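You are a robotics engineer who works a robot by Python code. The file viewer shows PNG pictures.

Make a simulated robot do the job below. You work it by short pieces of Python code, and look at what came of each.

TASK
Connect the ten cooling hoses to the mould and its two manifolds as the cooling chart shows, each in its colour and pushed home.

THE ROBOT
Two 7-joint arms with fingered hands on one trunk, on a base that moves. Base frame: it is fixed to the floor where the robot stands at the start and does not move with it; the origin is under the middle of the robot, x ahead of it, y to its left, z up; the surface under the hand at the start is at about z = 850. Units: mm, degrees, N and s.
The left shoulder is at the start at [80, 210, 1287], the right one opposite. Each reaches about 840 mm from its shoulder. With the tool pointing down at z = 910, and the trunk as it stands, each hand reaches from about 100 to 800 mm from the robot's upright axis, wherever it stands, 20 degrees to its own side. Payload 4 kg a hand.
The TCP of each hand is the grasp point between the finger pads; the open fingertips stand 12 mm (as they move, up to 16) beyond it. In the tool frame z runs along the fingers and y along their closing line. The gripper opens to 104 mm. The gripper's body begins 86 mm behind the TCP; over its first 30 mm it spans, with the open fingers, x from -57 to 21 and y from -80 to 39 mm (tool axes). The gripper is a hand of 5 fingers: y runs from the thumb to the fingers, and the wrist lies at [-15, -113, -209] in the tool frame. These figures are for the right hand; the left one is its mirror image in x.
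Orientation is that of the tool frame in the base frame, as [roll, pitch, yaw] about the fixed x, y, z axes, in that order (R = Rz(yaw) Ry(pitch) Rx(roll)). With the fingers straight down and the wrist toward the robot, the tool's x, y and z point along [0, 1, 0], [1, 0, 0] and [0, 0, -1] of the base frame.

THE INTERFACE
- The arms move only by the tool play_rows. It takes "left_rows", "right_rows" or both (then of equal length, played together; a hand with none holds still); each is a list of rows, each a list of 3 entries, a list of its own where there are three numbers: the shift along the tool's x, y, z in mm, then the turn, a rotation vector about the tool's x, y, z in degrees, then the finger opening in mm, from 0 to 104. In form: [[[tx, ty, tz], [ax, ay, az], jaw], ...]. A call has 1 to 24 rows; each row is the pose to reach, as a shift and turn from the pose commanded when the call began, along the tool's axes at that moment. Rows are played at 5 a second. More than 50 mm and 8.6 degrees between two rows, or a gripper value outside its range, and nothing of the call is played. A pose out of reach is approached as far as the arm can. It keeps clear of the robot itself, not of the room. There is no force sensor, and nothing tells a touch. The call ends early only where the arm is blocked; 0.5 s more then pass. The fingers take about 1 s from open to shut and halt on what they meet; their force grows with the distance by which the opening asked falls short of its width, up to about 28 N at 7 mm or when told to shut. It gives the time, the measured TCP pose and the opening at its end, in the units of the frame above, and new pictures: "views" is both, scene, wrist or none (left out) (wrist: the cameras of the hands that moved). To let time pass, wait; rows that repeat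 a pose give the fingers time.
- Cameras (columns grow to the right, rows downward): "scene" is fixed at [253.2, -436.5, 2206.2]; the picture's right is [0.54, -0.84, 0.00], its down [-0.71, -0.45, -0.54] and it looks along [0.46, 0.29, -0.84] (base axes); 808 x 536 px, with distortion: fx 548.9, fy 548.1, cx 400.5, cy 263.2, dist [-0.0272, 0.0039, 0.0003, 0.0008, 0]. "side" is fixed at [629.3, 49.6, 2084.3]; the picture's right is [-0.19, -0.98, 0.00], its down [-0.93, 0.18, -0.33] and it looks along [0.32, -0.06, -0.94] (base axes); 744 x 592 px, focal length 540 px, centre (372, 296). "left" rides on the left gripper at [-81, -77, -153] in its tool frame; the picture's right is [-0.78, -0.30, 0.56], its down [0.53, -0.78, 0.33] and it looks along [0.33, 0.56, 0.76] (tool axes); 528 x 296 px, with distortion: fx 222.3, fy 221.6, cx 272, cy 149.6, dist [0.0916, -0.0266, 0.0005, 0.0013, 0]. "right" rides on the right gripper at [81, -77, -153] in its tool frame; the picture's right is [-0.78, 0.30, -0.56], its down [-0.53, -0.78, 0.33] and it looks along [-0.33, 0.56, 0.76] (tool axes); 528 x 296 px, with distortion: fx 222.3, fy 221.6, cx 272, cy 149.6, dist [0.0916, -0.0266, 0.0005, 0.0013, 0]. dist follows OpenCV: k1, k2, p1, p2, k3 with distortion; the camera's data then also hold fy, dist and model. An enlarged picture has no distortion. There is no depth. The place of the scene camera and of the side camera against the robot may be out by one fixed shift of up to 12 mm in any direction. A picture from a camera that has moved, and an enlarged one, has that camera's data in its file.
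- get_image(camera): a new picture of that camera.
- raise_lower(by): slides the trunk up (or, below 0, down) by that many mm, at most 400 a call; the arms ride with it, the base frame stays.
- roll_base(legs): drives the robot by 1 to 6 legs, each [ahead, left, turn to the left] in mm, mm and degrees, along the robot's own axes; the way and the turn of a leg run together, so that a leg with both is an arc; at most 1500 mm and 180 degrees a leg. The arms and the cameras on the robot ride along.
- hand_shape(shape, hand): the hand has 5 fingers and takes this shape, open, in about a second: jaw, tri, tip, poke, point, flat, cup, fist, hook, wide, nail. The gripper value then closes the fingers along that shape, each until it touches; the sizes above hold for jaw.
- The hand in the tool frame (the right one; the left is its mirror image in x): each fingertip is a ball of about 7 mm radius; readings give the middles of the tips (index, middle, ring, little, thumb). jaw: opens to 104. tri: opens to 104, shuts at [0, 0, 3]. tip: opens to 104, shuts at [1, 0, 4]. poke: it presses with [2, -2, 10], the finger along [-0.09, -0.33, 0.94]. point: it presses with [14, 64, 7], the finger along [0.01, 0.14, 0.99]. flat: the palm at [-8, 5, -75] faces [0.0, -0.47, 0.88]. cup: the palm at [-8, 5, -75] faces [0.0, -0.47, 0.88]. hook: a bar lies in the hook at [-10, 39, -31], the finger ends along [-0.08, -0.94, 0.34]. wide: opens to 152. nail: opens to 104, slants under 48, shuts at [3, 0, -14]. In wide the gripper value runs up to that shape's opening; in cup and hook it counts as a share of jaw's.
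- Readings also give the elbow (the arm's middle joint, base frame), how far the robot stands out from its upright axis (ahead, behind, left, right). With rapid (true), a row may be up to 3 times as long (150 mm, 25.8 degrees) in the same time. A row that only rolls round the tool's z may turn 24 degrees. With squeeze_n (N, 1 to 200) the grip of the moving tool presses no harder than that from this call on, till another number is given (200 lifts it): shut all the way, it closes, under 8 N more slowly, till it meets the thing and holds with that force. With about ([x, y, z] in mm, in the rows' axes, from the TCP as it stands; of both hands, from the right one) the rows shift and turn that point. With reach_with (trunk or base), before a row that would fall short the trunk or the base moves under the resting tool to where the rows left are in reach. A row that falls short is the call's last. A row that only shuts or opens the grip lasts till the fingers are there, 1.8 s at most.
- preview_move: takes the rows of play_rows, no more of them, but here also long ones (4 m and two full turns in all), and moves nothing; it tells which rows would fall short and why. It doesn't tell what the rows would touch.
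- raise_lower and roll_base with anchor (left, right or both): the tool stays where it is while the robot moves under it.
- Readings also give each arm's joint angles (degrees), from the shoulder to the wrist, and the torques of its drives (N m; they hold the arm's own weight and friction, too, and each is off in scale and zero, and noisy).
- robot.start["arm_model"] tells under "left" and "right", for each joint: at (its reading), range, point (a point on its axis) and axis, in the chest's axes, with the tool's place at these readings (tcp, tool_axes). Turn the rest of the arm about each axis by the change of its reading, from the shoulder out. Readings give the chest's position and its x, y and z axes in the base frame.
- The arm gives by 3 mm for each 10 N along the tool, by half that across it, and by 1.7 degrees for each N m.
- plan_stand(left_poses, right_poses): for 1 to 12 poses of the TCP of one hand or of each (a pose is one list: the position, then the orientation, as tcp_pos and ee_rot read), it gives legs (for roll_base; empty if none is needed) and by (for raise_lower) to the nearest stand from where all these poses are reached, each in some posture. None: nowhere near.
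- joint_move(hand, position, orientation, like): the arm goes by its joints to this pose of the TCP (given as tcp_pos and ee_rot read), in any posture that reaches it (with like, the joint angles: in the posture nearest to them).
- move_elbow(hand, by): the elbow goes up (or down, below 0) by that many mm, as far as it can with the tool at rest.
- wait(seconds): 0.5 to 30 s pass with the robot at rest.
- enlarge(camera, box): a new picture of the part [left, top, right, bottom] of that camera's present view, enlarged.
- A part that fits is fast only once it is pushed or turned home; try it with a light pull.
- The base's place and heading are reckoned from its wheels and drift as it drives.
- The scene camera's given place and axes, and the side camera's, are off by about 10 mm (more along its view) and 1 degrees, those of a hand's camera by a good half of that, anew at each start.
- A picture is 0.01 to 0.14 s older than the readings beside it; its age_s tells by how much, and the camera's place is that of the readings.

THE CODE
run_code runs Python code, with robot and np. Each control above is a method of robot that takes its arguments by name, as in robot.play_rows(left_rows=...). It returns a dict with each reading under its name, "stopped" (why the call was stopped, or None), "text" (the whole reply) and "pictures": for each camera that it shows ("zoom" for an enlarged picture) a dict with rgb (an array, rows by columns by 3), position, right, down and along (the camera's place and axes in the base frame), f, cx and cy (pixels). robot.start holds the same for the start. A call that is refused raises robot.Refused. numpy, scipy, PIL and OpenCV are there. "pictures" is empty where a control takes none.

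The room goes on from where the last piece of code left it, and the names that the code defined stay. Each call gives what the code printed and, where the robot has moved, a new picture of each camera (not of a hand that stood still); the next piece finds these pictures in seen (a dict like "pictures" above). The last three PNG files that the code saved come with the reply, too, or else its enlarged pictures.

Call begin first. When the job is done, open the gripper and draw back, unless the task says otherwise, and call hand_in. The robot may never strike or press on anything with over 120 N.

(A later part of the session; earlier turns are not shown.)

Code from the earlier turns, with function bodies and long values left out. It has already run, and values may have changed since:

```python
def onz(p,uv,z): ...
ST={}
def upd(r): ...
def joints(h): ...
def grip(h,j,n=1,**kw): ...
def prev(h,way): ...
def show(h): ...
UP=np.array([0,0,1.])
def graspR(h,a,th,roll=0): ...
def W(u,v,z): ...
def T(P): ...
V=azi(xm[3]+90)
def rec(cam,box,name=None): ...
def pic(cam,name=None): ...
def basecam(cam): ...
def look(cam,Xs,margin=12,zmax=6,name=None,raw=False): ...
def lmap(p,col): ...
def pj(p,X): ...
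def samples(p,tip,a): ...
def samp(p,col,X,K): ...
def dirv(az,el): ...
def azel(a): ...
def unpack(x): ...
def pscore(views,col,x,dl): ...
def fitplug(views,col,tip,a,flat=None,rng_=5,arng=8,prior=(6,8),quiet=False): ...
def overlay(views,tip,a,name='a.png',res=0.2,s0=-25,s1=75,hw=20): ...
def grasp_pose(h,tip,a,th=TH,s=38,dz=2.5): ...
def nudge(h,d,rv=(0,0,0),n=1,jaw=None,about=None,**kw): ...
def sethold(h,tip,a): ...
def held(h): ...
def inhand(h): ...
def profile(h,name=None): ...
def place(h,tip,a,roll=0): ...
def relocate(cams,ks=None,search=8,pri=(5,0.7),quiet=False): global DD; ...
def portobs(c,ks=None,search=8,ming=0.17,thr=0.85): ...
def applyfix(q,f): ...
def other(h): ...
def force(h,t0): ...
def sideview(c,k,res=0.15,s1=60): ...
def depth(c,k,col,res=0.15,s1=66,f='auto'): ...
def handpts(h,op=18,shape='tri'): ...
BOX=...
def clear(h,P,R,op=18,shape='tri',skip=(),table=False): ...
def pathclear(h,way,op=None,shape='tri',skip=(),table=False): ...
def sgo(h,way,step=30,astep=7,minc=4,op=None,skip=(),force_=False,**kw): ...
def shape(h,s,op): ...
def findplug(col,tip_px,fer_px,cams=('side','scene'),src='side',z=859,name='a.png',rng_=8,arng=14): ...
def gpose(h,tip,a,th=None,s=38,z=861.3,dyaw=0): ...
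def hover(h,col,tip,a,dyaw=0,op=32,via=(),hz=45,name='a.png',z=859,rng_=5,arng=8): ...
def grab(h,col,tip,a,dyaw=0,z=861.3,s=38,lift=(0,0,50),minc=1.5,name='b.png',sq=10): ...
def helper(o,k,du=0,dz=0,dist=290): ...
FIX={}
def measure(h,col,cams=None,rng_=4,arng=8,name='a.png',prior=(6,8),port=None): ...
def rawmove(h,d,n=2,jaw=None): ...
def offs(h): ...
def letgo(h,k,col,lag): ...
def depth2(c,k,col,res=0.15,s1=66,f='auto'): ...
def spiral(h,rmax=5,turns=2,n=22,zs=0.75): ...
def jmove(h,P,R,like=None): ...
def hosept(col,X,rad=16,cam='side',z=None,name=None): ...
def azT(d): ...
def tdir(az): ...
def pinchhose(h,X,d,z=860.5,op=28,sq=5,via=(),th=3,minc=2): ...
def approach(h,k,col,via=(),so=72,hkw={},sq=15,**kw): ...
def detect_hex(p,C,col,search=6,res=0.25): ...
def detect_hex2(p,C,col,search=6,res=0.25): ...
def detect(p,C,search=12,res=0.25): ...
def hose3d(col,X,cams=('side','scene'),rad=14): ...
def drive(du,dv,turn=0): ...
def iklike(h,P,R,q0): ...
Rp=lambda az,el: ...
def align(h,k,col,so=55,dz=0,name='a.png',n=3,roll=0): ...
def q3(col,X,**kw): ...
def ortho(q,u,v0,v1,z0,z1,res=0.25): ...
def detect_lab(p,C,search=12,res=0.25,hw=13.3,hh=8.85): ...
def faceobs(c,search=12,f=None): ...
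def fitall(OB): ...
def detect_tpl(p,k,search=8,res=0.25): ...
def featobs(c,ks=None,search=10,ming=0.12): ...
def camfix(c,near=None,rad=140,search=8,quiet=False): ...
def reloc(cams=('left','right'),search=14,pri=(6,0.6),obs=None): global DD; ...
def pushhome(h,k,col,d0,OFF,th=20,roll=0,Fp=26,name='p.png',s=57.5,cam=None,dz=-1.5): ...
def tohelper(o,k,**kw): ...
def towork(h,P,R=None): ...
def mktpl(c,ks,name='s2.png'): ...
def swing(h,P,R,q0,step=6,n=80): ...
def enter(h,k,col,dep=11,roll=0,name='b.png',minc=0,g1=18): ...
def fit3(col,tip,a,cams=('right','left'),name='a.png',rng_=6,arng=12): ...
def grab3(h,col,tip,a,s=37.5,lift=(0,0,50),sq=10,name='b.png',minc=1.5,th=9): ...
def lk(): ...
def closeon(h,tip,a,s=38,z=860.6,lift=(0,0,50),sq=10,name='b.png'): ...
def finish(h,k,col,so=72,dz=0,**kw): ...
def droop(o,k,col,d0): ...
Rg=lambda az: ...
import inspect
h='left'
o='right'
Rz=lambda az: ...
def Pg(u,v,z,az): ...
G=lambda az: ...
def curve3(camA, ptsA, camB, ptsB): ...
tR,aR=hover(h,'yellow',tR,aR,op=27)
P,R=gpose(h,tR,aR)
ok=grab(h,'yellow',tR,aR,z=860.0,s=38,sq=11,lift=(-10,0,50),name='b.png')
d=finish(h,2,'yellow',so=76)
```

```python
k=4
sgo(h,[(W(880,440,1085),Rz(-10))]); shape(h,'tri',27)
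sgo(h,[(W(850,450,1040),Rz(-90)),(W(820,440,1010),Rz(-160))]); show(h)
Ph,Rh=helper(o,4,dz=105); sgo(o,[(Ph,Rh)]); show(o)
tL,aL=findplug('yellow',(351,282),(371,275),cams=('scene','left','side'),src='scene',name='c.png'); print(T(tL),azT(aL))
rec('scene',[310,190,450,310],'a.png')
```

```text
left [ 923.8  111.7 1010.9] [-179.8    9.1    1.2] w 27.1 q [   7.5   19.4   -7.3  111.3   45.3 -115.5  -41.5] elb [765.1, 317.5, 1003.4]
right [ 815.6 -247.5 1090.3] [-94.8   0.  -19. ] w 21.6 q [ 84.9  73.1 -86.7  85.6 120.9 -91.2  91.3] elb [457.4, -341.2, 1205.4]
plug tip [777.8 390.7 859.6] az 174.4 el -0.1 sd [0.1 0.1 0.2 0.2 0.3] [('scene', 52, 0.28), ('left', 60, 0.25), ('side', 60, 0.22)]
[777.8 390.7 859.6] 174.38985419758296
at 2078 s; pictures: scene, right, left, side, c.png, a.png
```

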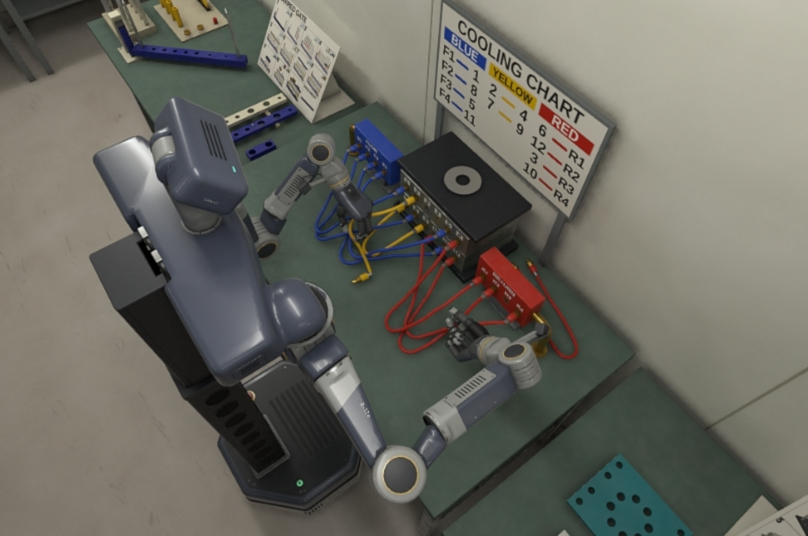

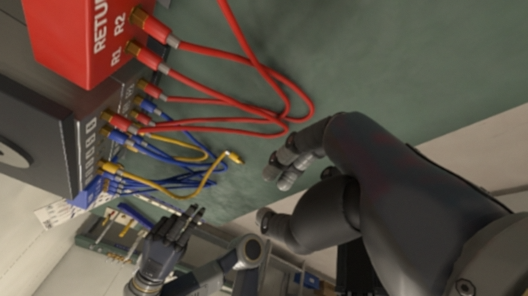

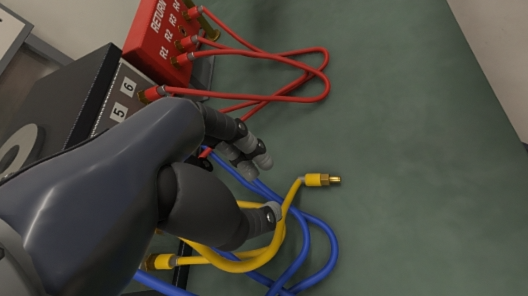

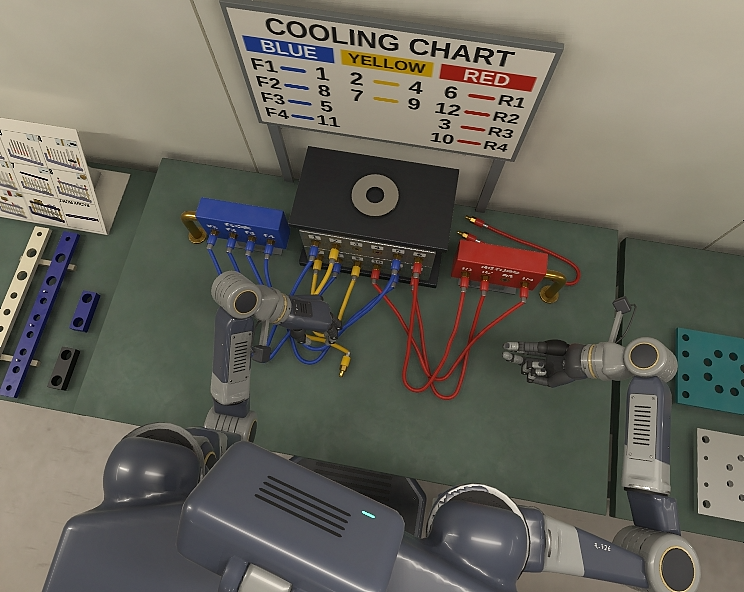

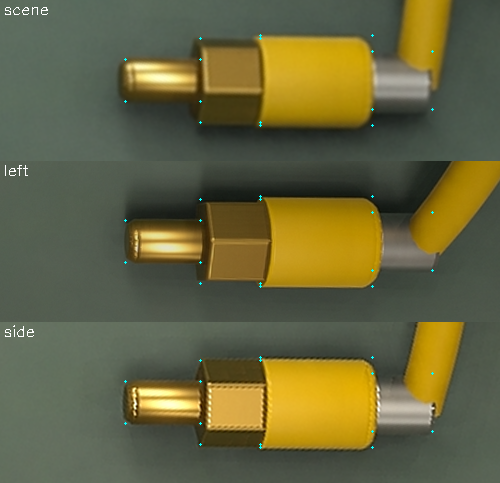

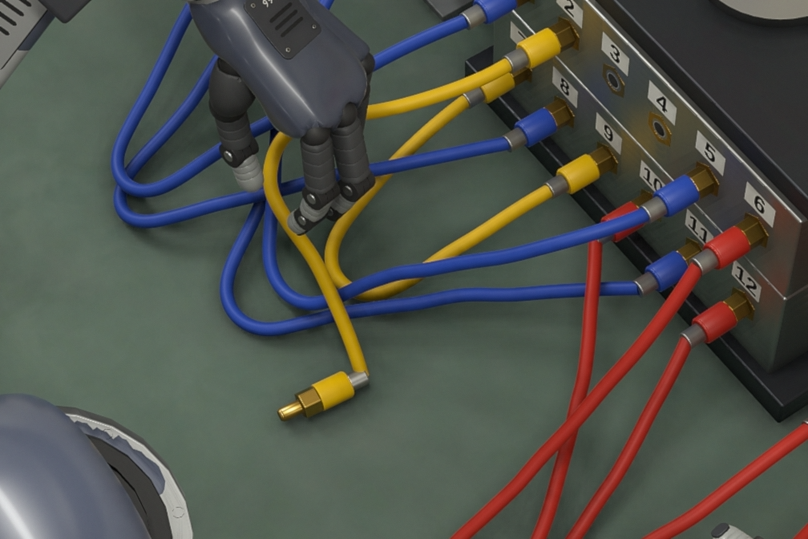

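```python
pb=[(290+x/4.49,190+y/4.49) for x,y in [(655,210),(600,228),(540,245),(480,257),(420,268),(350,292)]]
for e,X in curve3('side',[(392,283),(385,294),(375,303),(362,314),(345,330)],'scene',pb): print(round(e,1),X)
tL,aL=hover(h,'yellow',tL,aL,op=27); print(T(tL),azT(aL)); show(h)
P,R=gpose(h,tL,aL)
print(prev(h,[(P,R,None),(P+UP*50,R,None),(W(825,385,985),Rz(-125),None),(W(865,370,1008),Rz(-65),None),(W(905,353,1012),Rz(-2),None),(W(1010,353,1000),Rz(0),None)])[:300])
rec('left',[170,90,400,260],'b.png')
```

```text
3.0 [973.4 309.3 999. ]
2.0 [946.1 319.7 999. ]
0.3 [928.5 338.2 980. ]
1.1 [905.6 362.9 958. ]
2.0 [870.6 395.3 930. ]
plug tip [777.6 389.4 859. ] az 173.9 el -0.0 sd [0.1 0.1 0.1 0.4 0.3] [('left', 54, 0.19)]
[777.6 389.4 859. ] 173.91914986876463
left [901.9  65.5 906.5] [179.9   8.8 -24.8] w 27.1 q [   2.5   17.5  -15.    90.3   44.3 -105.7  -68. ] elb [754.9, 318.3, 1006.7]
left hand would fall short: row 8, 9 (row 8: joint 6, 7 at its end (1 is at the shoulder); short by 4.0 mm and 26.0 degrees; another posture of the arm reaches the last pose; with reach_with the robot looks for a place from which the rows are in reach)
left fingertips at the last pose, as now bent (
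at 2080 s; pictures: scene, left, side, a.png, b.png
```

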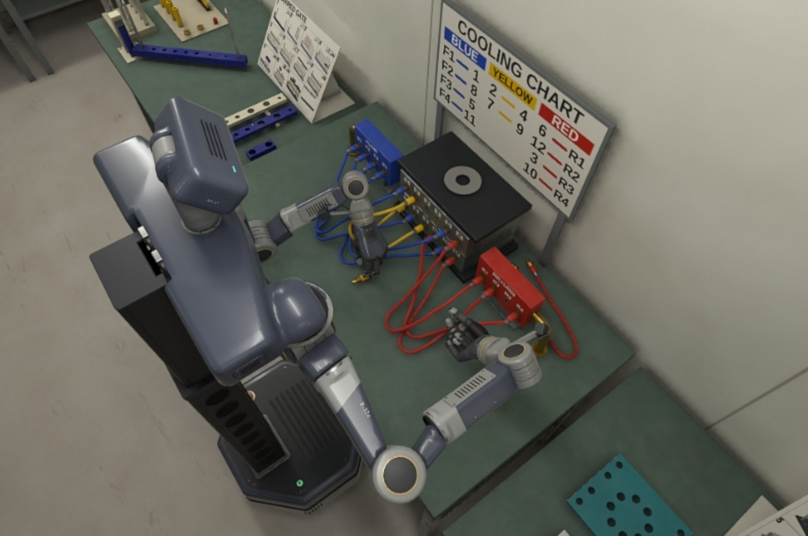

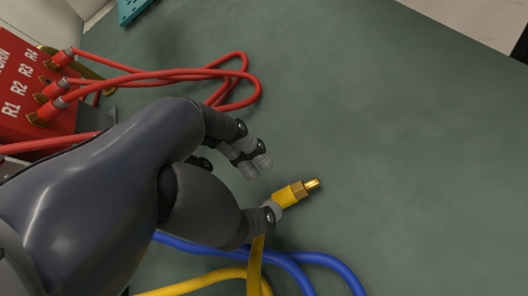

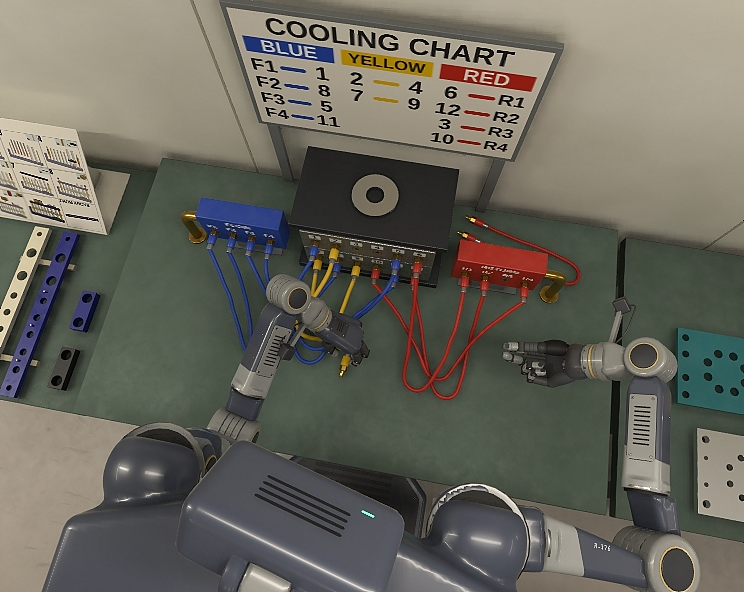

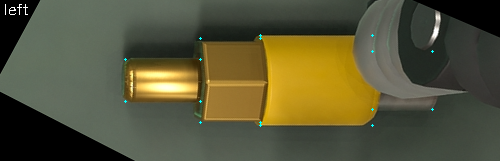

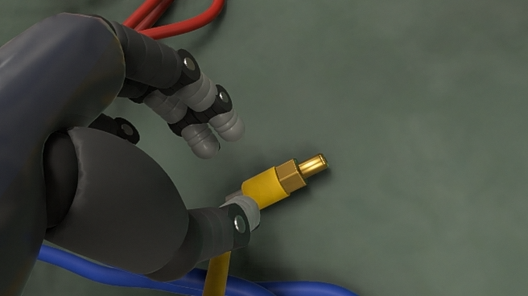

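```python
for dv in (0,40,80,120):
  for path in ([(825,385,985,-125),(865,370,1008,-65),(905,353,1012,-2)],[(815,385,940,-125),(830,385,950,-60),(850,370,980,-10),(905,353,1012,-2)]):
    w=[(P+UP*45+V*dv,R,None),(P+V*dv,R,None),(P+UP*50+V*dv,R,None)]+[(W(u,v+dv,z),Rz(az),None) for u,v,z,az in path]+[(W(1010,353+dv,1000),Rz(0),None)]
    print(dv,len(path),prev(h,w)[:150].split('\n')[0])
```

```text
0 3 left hand would fall short: row 9, 10 (row 9: joint 6, 7 at its end (1 is at the shoulder); short by 3.0 mm and 26.0 degrees; another posture of the a
0 4 left hand would fall short: row 9, 10 (row 9: joint 6, 7 at its end (1 is at the shoulder); short by 6.0 mm and 25.0 degrees; another posture of the a
40 3 left hand would fall short: row 9, 10 (row 9: joint 6, 7 at its end (1 is at the shoulder); short by 3.0 mm and 26.0 degrees; another posture of the a
40 4 left hand would fall short: row 9, 10 (row 9: joint 6, 7 at its end (1 is at the shoulder); short by 5.0 mm and 25.0 degrees; another posture of the a
80 3 left hand would fall short: row 9, 10 (row 9: joint 6, 7 at its end (1 is at the shoulder); short by 4.0 mm and 26.0 degrees; another posture of the a
80 4 left hand would fall short: row 9, 10 (row 9: joint 7 at its end (1 is at the shoulder); short by 5.0 mm and 26.0 degrees; another posture of the arm 
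120 3 left hand would fall short: row 9, 10 (row 9: joint 7 at its end (1 is at the shoulder); short by 3.0 mm and 28.0 degrees; another posture of the arm 
120 4 left hand would fall short: row 9, 10 (row 9: joint 7 at its end (1 is at the shoulder); short by 5.0 mm and 28.0 degrees; another posture of the arm
at 2080 s; pictures: scene, side
```

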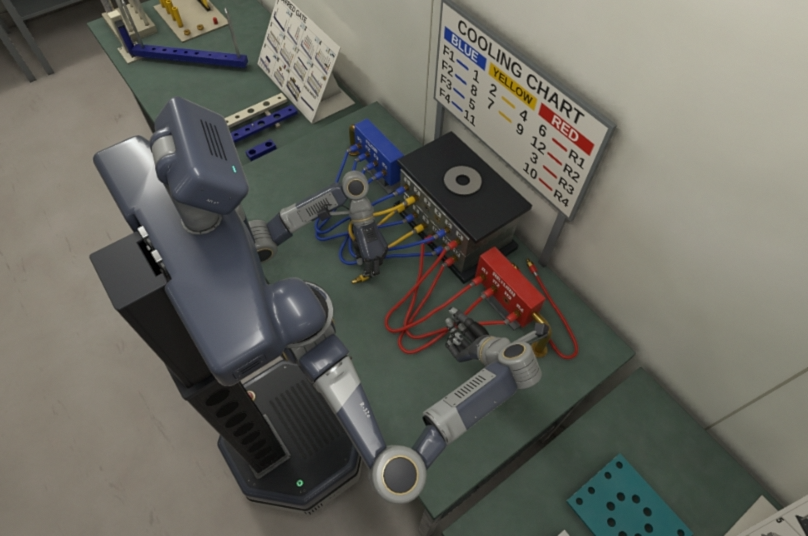

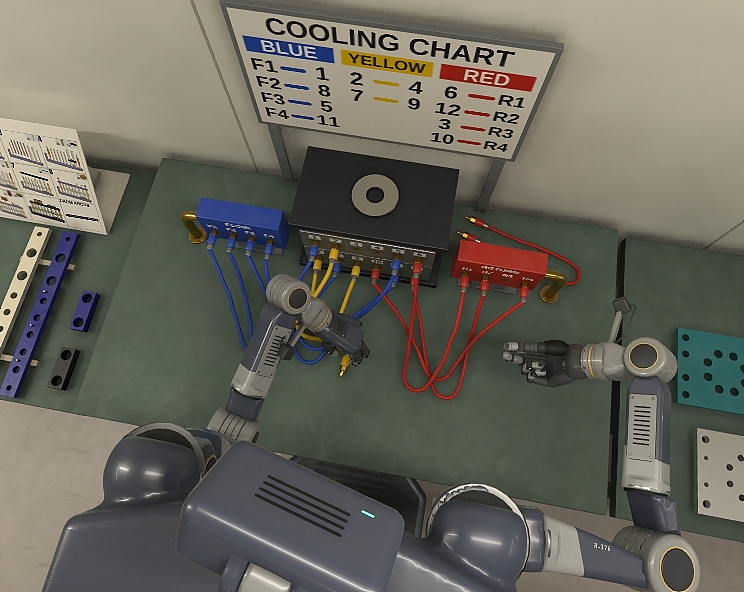

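```python
ok=grab(h,'yellow',tL,aL,z=860.2,s=37.5,sq=11,lift=(0,-3,22),name='b.png'); print(ok)
if ok:
    sgo(h,[(W(815,370,888),Rz(-130)),(W(825,355,888),Rz(-80))],step=20,astep=8,minc=2); show(h)
    if joints(h)[2]<0: upd(robot.move_elbow(hand=h,by=-200)); show(h)
    sgo(h,[(W(835,352,888),Rz(-48))],step=20,astep=8,minc=2); show(h)
    if joints(h)[2]<0: upd(robot.move_elbow(hand=h,by=-200)); show(h)
    print(prev(h,[(W(845,355,960),Rz(-25),None),(W(870,353,1012),Rz(-5),None),(W(905,353,1014),Rz(-2),None),(W(1010,353,1000),Rz(0),None)])[:200]); print(ST[h+'_fingertips'])
```

```text
at [816.5 385.  864.1] err [-1.   0.4 -3.9]
  width 14.2 13.0 [[-7.8, 12.6, 3.6], [8.7, 13.8, 2.9], [-0.3, -15.1, 2.9]]
True
left [900.3  32.7 887.6] [-179.9    8.8   80.8] w 13.9 q [ -8.7  -4.5 -33.4 108.3 -26.5 -74.8  54.3] elb [654.1, 359.7, 998.7]
left [900.   32.8 887.7] [-179.9    8.9   80.7] w 13.9 q [ -8.7  -4.5 -33.3 108.3 -26.3 -74.8  54.1] elb [654.1, 359.7, 998.7]
left [903.3  23.7 887.4] [179.9   9.  113.1] w 13.9 q [ -18.    10.4  -39.3   96.6  -32.1 -100.7   94.7] elb [722.2, 319.0, 998.0]
left [903.2  24.1 887.9] [179.9   8.9 112.8] w 13.9 q [ -17.9   10.4  -39.2   96.8  -32.  -100.7   94.5] elb [722.2, 319.0, 998.0]
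every row is in reach
left fingertips at the last pose, as now bent (base frame): [[1087.0, -5.0, 997.0], [1071.0, 1.0, 995.0], [1040.0, -8.0, 1060.0], [1028.0, -5.0, 1064.0], [1070.0, -29.0, 997.0]]
[[-7.8, 12.6, 3.6], [8.7, 13.8, 2.9], [25.3, -5.3, -64.1], [37.6, -5.3, -71.4], [-0.3, -15.1, 2.9]]
at 2090 s; pictures: scene, left, side, b.png
```

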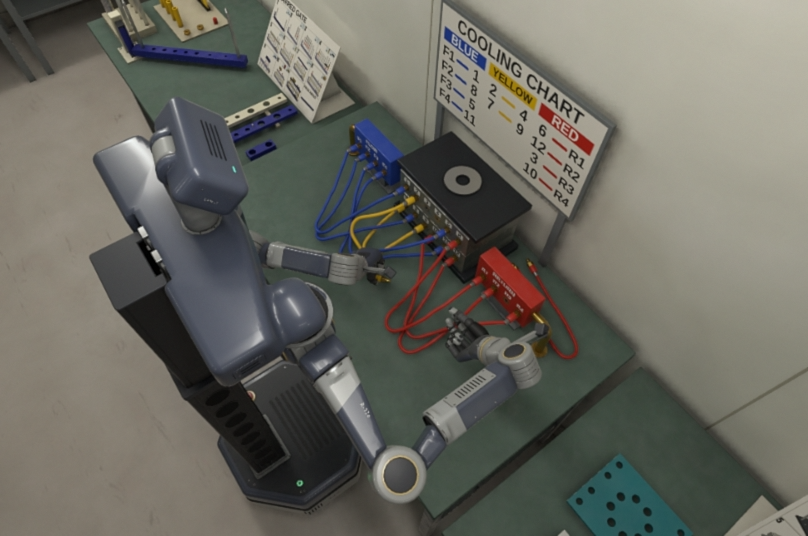

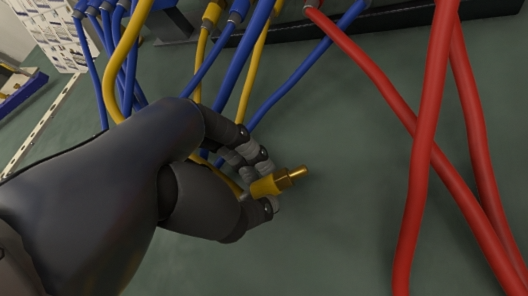

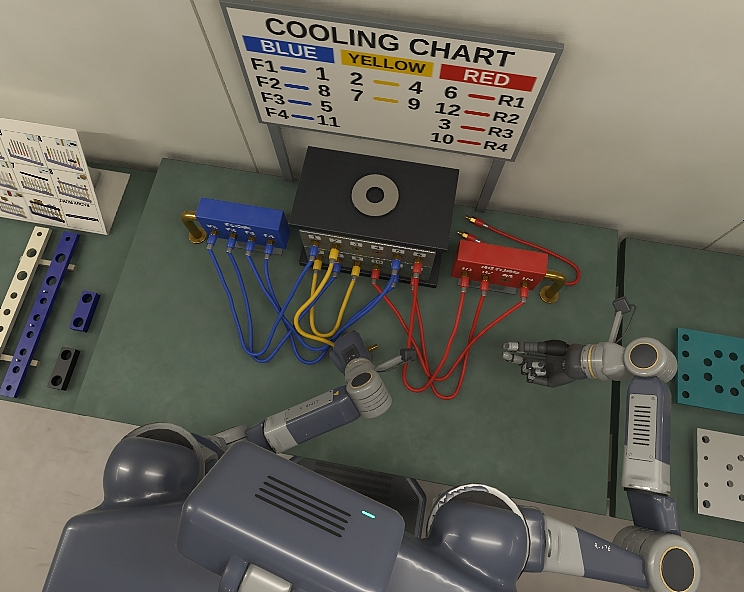

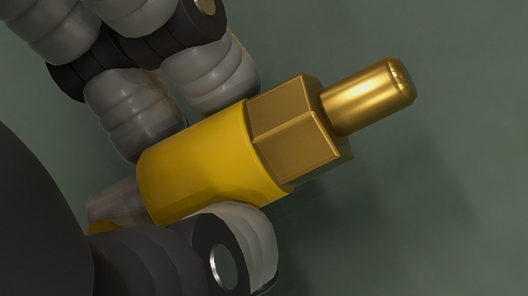

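```python
sgo(h,[(W(835,355,960),Rz(-25)),(W(860,353,1012),Rz(-5)),(W(910,353,1016),Rz(-1))],step=24,astep=7); show(h)
if joints(h)[5]<-112: upd(robot.move_elbow(hand=h,by=50)); show(h)
FIX.clear(); grip(h,0,1,squeeze_n=14); measure(h,'yellow',port=4); print(ST[h+'_fingertips'])
```

```text
left [ 977.7    0.1 1015.8] [-179.4    9.   160.5] w 12.6 q [ -72.6   57.1   55.7   72.4  -85.5 -106.1   98.4] elb [662.2, 86.3, 1122.6]
  fix left [-0.7 -1.1 -0.2] [0.06, -0.14, -0.18] l2 p3 l3 p4 l4 l5 l8 l9 l10 res 0.20
  fix right [-1.4 -0.4 -0.7] [0.02, 0.05, -0.17] l1 l2 p3 l3 p4 l4 l5 l6 l11 l12 res 0.13
plug tip [ 951.8  351.8 1010.6] az -4.1 el -0.7 sd [0.1 0.1 0.2 0.5 0.5] [('left', 43, 0.14), ('right', 29, 0.04)]
   sleeve mid in tool [-1.9  0.2  5.1] tilt 9.7 yaw -3.4 w 11.3
   tip-port [-87.7  -1.7  16.2]
[[-8.4, 13.3, 4.6], [8.5, 13.0, 4.2], [25.3, -5.3, -64.1], [37.6, -5.3, -71.4], [-0.4, -13.9, 3.8]]
at 2094 s; pictures: scene, left, side, a.png
```

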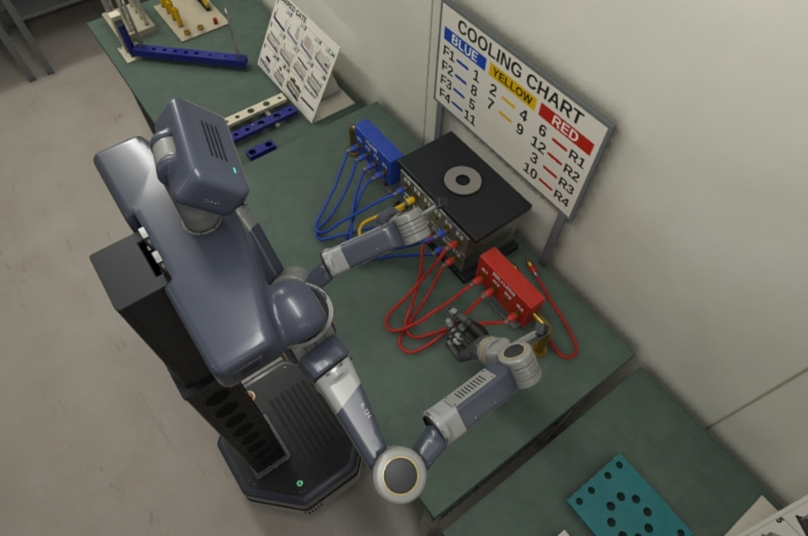

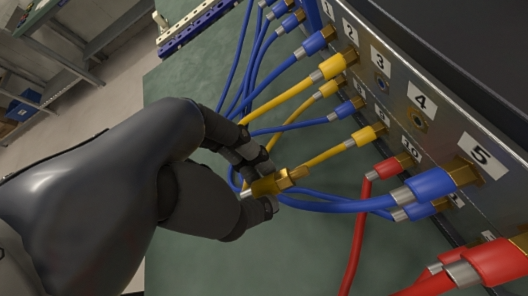

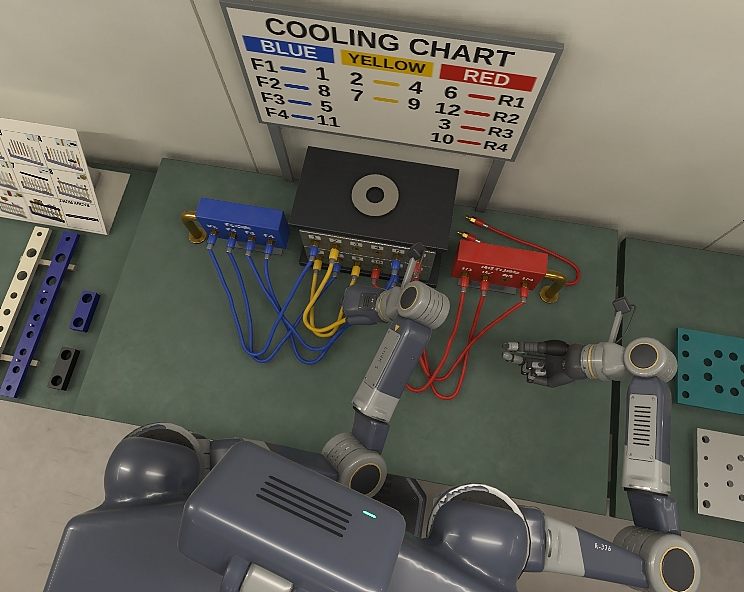

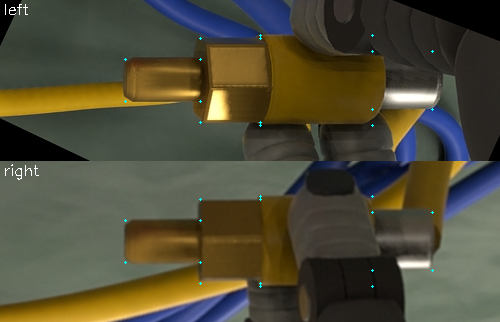

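```python
d=finish(h,4,'yellow',so=70,dz=16); print('result',d); show(h)
```

```text
fix left [-0.  -1.  -0.2] [0.11, -0.09, -0.24] l1 l2 p3 l3 p4 l4 l5 l8 l9 l10 res 0.16
  fix right [-1.1 -0.5 -0.7] [0.07, 0.06, -0.12] l1 l2 p3 l3 p4 l4 l5 l6 l11 l12 res 0.11
plug tip [ 970.   352.9 1010. ] az -1.5 el -0.6 sd [0.1 0.1 0.2 0.4 0.5] [('left', 40, 0.12), ('right', 36, 0.03)]
   sleeve mid in tool [-2.2  0.1  6. ] tilt 10.1 yaw -4.7 w 12.4
   tip-port [-69.5  -0.5  15.6]
  clear (9.2, 5)
plug tip [1021.   352.9  995.1] az -1.7 el 2.6 sd [0.1 0.2 0.3 0.5 0.7] [('left', 29, 0.1), ('right', 35, 0.22)]
  at gap: err [-0.5 -0.5  0.7] read-pred [-0.2 -0.3  0.7] nf 10
  gap 3.0 dz -0.5
  tap 0 depth 1.6 [ 4.8 -1.4  1.6]
  tap -1.6 depth 4.0 [-0.  -1.3  1.9]
  enter [(10.0, 9.1, 3, -1, 3), (13.0, 11.4, 6, -2, 3), (15.0, 13.8, 5, -2, 3), (17.0, 14.3, 7, -2, 3), (19.0, 15.9, 10, -3, 3)] depth 10.3
  released depth 10.6
  droop -1.2
  pinch err [ 1.1 -0.5 -1.2] w 0.9 [[-1.0, 8.4, 5.3], [-0.4, -12.6, 3.5]] [ 1.1 -0.8 -0.8]
     ('push', [18.5, 0.4, -0.1], [7.7, 3.3, 1.1], [26.0, -4.0, 3.0], 9.9)
     ('wig', 12.2, [20.0, 0.0, -1.0])
     ('push', [22.3, 0.4, -0.1], [11.2, -0.3, 1.5], [27.0, -0.0, 2.0], 15.5)
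   [[-0.4, 9.3, 4.3], [3.5, -9.6, 1.7]]
  DEPTH 4 15.5 15.4
result 15.549999999999898
left [1019.2  -14.9 1058.8] [179.8  19.8 160.9] w 24.7 q [-70.9  60.9  54.   71.8 -90.1 -99.4 102. ] elb [665.9, 74.0, 1135.9]
at 2131 s; pictures: scene, left, side, a.png, b.png, p.png
```

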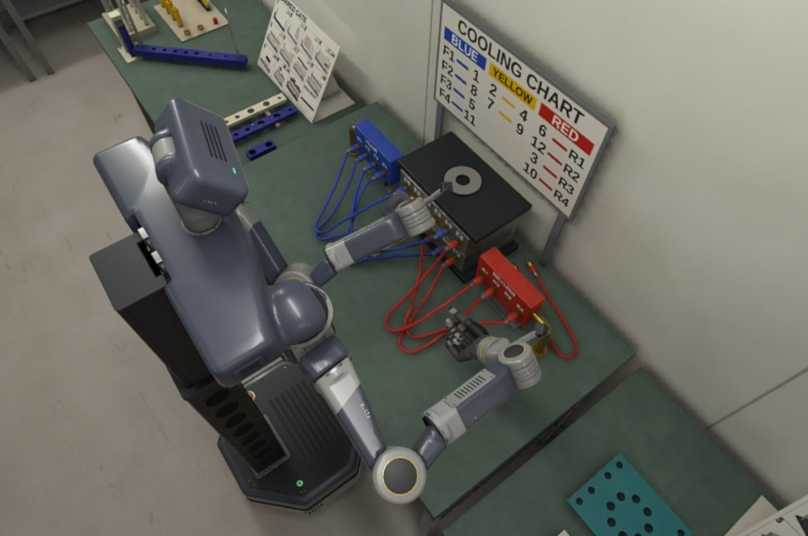

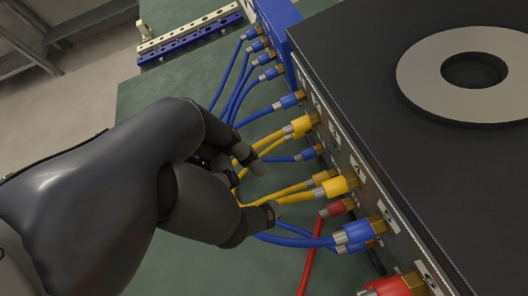

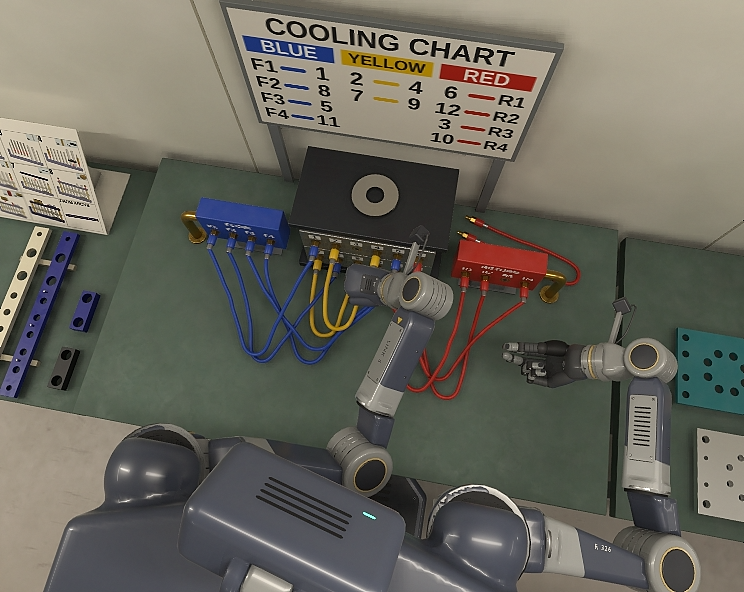

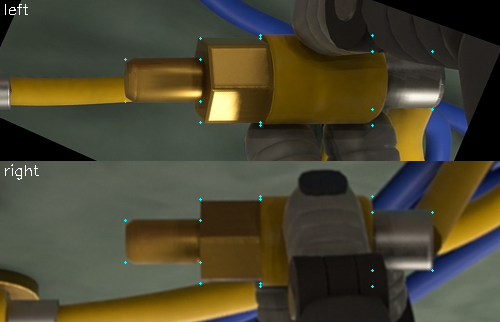

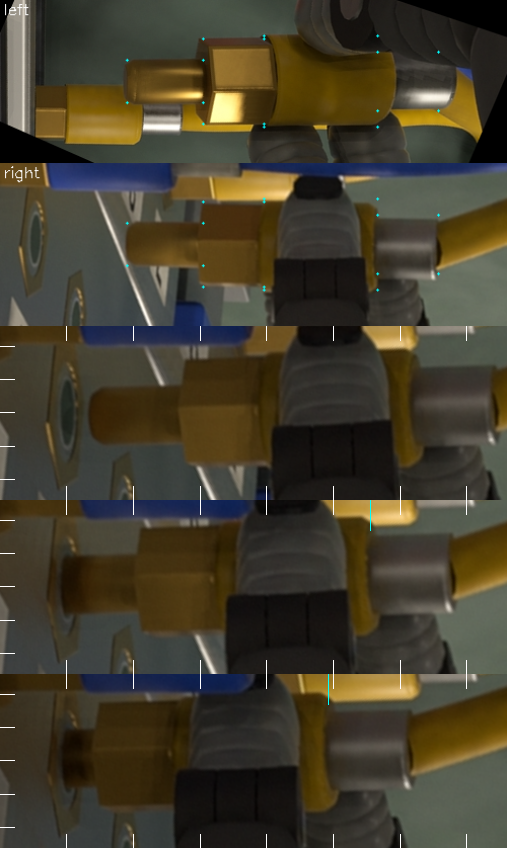

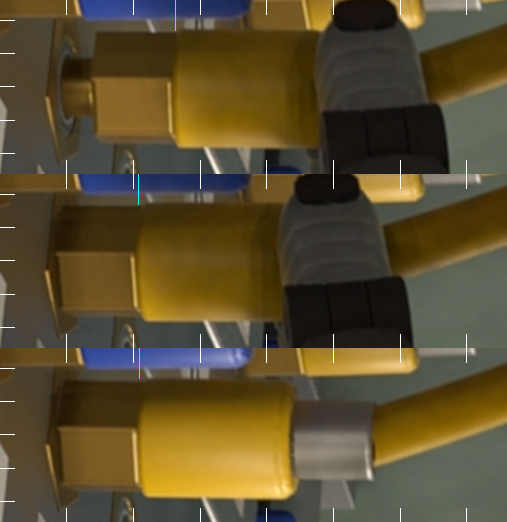

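```python
sgo(h,[(W(870,380,1090),Rz(-10))]); shape(h,'tri',27)
sgo(h,[(W(830,480,1085),Rz(-80))]); show(h)
rec('side',[440,190,640,330],'a.png'); rec('scene',[470,240,640,380],'b.png')
b=basecam('side')
for p in [(466,217),(487,227),(510,240),(540,252),(565,262),(578,273),(575,283),(565,285),(459,234),(480,242)]: print(p,T(onz(b,p,856)))
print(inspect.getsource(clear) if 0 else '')
import subprocess
print(subprocess.run("grep -n -A32 'def clear' lib*.py | tail -60",shell=True,capture_output=True,text=True).stdout)
```

```text
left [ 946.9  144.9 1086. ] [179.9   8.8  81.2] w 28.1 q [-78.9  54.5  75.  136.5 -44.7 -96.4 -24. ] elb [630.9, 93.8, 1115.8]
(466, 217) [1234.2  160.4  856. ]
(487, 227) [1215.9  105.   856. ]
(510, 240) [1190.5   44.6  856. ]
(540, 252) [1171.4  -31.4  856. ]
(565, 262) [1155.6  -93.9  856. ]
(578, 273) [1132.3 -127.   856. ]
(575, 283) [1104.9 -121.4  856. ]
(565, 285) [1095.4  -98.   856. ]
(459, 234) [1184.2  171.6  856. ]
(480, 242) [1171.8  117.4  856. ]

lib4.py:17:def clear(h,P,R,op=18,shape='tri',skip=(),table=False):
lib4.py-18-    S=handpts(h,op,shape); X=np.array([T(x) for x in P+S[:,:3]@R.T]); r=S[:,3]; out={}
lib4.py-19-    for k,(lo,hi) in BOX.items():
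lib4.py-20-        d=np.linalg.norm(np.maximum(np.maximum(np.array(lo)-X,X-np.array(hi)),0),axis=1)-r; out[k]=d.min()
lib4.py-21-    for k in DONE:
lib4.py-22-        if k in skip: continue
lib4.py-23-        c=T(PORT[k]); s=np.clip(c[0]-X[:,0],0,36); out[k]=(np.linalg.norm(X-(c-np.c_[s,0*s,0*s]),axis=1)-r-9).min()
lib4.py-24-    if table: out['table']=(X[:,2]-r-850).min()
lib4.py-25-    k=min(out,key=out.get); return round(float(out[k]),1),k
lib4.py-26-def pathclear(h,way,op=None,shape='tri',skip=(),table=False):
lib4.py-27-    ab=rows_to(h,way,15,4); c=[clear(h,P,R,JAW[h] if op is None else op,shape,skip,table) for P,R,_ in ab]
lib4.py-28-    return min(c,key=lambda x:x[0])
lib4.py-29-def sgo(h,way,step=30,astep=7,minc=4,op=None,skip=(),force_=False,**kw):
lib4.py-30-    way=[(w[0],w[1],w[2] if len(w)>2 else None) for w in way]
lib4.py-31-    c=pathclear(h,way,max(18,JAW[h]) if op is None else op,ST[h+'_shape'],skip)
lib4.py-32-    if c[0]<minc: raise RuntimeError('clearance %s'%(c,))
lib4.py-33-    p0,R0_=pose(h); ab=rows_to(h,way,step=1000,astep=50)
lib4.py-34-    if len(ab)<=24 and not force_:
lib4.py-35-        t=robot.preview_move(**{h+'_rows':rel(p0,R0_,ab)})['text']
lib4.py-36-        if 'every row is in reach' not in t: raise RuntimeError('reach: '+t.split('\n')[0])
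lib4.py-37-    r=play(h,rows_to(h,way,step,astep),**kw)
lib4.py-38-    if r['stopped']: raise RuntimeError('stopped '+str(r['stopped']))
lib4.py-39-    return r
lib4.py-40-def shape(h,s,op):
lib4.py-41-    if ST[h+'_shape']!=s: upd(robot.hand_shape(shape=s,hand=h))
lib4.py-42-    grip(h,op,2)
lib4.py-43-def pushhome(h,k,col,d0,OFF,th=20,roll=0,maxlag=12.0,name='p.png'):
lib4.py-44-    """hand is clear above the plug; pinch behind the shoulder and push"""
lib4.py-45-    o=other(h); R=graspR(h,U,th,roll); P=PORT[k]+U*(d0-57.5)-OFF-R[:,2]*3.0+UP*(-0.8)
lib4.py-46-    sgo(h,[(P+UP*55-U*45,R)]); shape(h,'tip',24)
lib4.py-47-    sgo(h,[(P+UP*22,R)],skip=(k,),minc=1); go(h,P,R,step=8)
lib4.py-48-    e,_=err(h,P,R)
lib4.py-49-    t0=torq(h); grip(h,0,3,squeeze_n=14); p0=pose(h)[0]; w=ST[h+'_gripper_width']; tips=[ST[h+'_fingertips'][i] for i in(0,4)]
at 2138 s; pictures: scene, left, side, a.png, b.png
```

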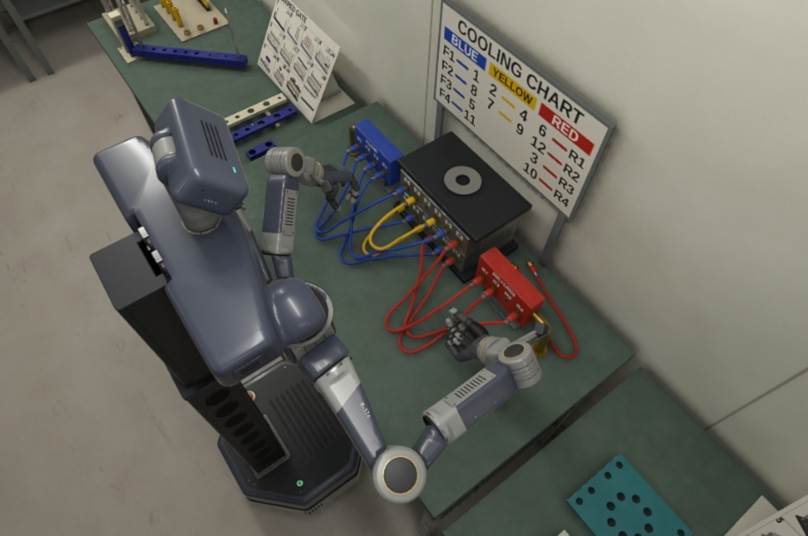

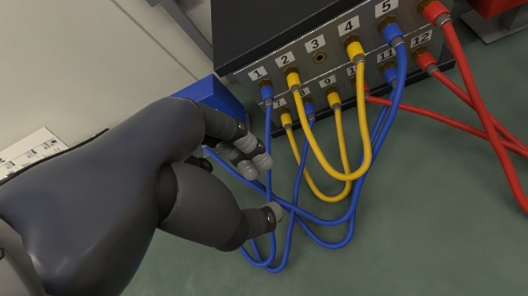

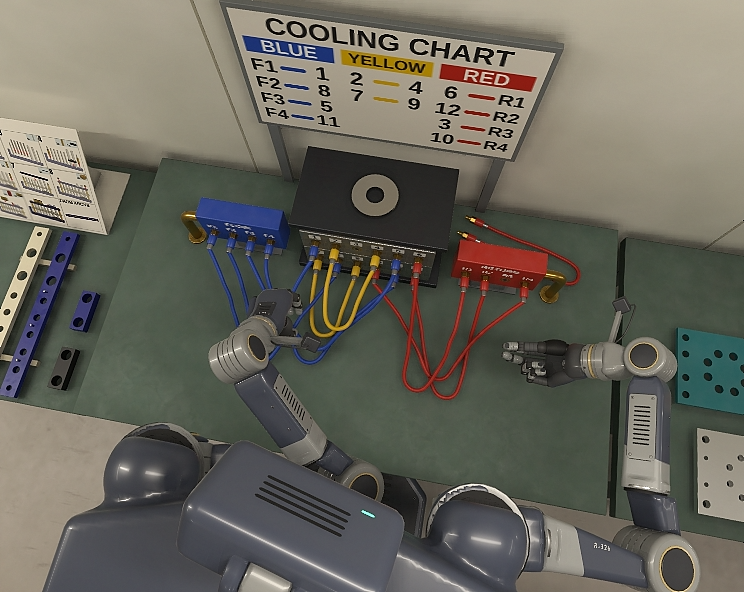

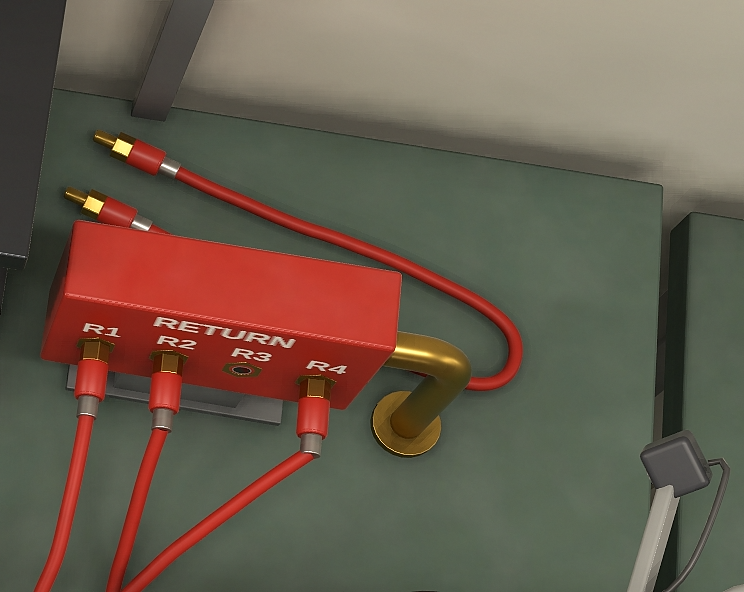

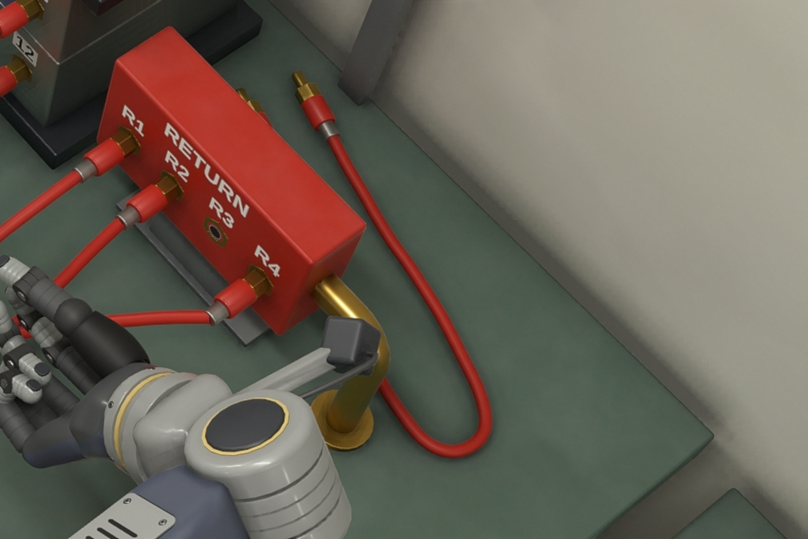

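```python
sgo('left',[(W(820,580,1110),graspR('left',tdir(-80),9))])
h='right'; o='left'; k='R3'
towork(h,W(820,60,1100),graspR(h,tdir(90),9))
print(BOX)
for dv in (120,170,220):
    for az,th in ((180,3),(180,-15),(160,-10),(200,-10),(110,10)):
        R=graspR(h,tdir(az),th); P=W(1120,-128+dv,861)
        t=prev(h,[(W(950,-100+dv,1000),graspR(h,tdir(140),3),None),(P+UP*60,R,None),(P,R,None)]).split('\n')[0]
        print(dv,az,th,clear(h,P-V*dv,R,op=28),t[:170])
```

```text
Traceback (most recent call last):
  File "code269", line 3, in <module>
    towork(h,W(820,60,1100),graspR(h,tdir(90),9))
    ~~~~~~^^^^^^^^^^^^^^^^^^^^^^^^^^^^^^^^^^^^^^^
  File "code137", line 7, in towork
    jmove(h,W(800,vb+sg*260,1130),graspR(h,tdir(-sg*70),9),like=[-44,78,70,140,-58,-105,-60])
    ~~~~~^^^^^^^^^^^^^^^^^^^^^^^^^^^^^^^^^^^^^^^^^^^^^^^^^^^^^^^^^^^^^^^^^^^^^^^^^^^^^^^^^^^^
  File "code67", line 5, in jmove
    return upd(robot.joint_move(hand=h,position=[float(x) for x in P0_],orientation=[float(x) for x in R2rpy(Rz@R)],**kw))
               ~~~~~~~~~~~~~~~~^^^^^^^^^^^^^^^^^^^^^^^^^^^^^^^^^^^^^^^^^^^^^^^^^^^^^^^^^^^^^^^^^^^^^^^^^^^^^^^^^^^^^^^^^^
Refused: it found no way there; nothing moved
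at 2141 s; pictures: scene, right, left, side
```

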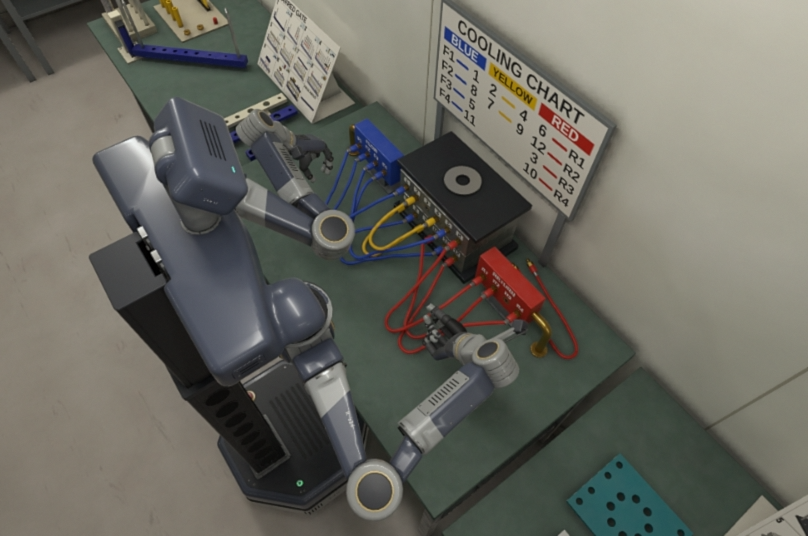

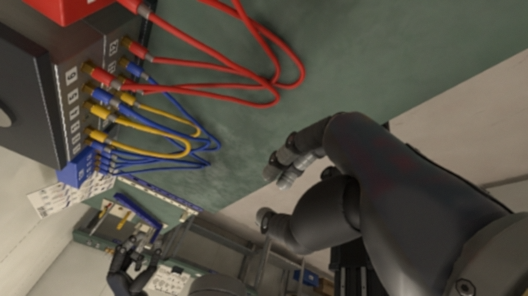

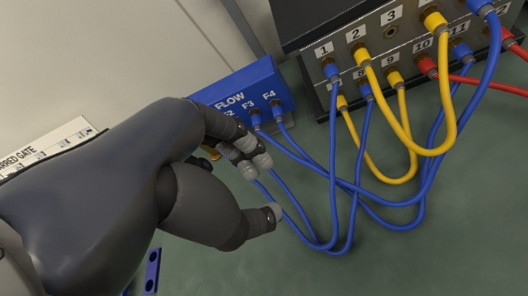

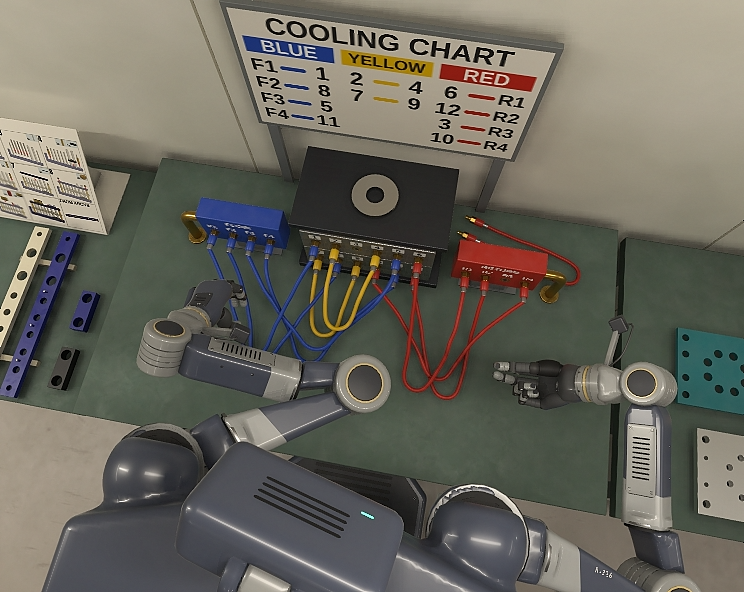

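```python
show('left')
h='left'
upd(robot.move_elbow(hand='left',by=-150)); show('left')
tohelper('left',6,dz=110)
h='right'; o='left'
towork(h,W(820,60,1100),graspR(h,tdir(90),9))
```

```text
left [ 974.8  245.4 1108.7] [179.7   9.4  80.6] w 28.1 q [ -47.6   75.3   77.7  137.7  -48.9 -105.2  -63.2] elb [781.1, 58.5, 1214.7]
left [ 975.1  245.  1109.9] [179.6   9.2  80.6] w 28.1 q [ -43.5   61.2   70.4  137.7  -39.3 -115.3  -52. ] elb [785.8, 90.6, 1144.9]
left [ 992.7  204.8 1094.1] [-94.9  -0.4 161. ] w 28.1 q [ 79.3  56.8 -73.5  96.6 105.3 -96.6 108. ] elb [789.5, 556.8, 1125.3]
right [ 786.3 -239.8 1098.9] [-179.9   -9.2   71. ] w 21.6 q [ -30.1   87.5   86.2  130.6  -54.1 -107.2  -90.2] elb [837.5, 10.7, 1281.4]
at 2158 s; pictures: scene, right, left, side
```

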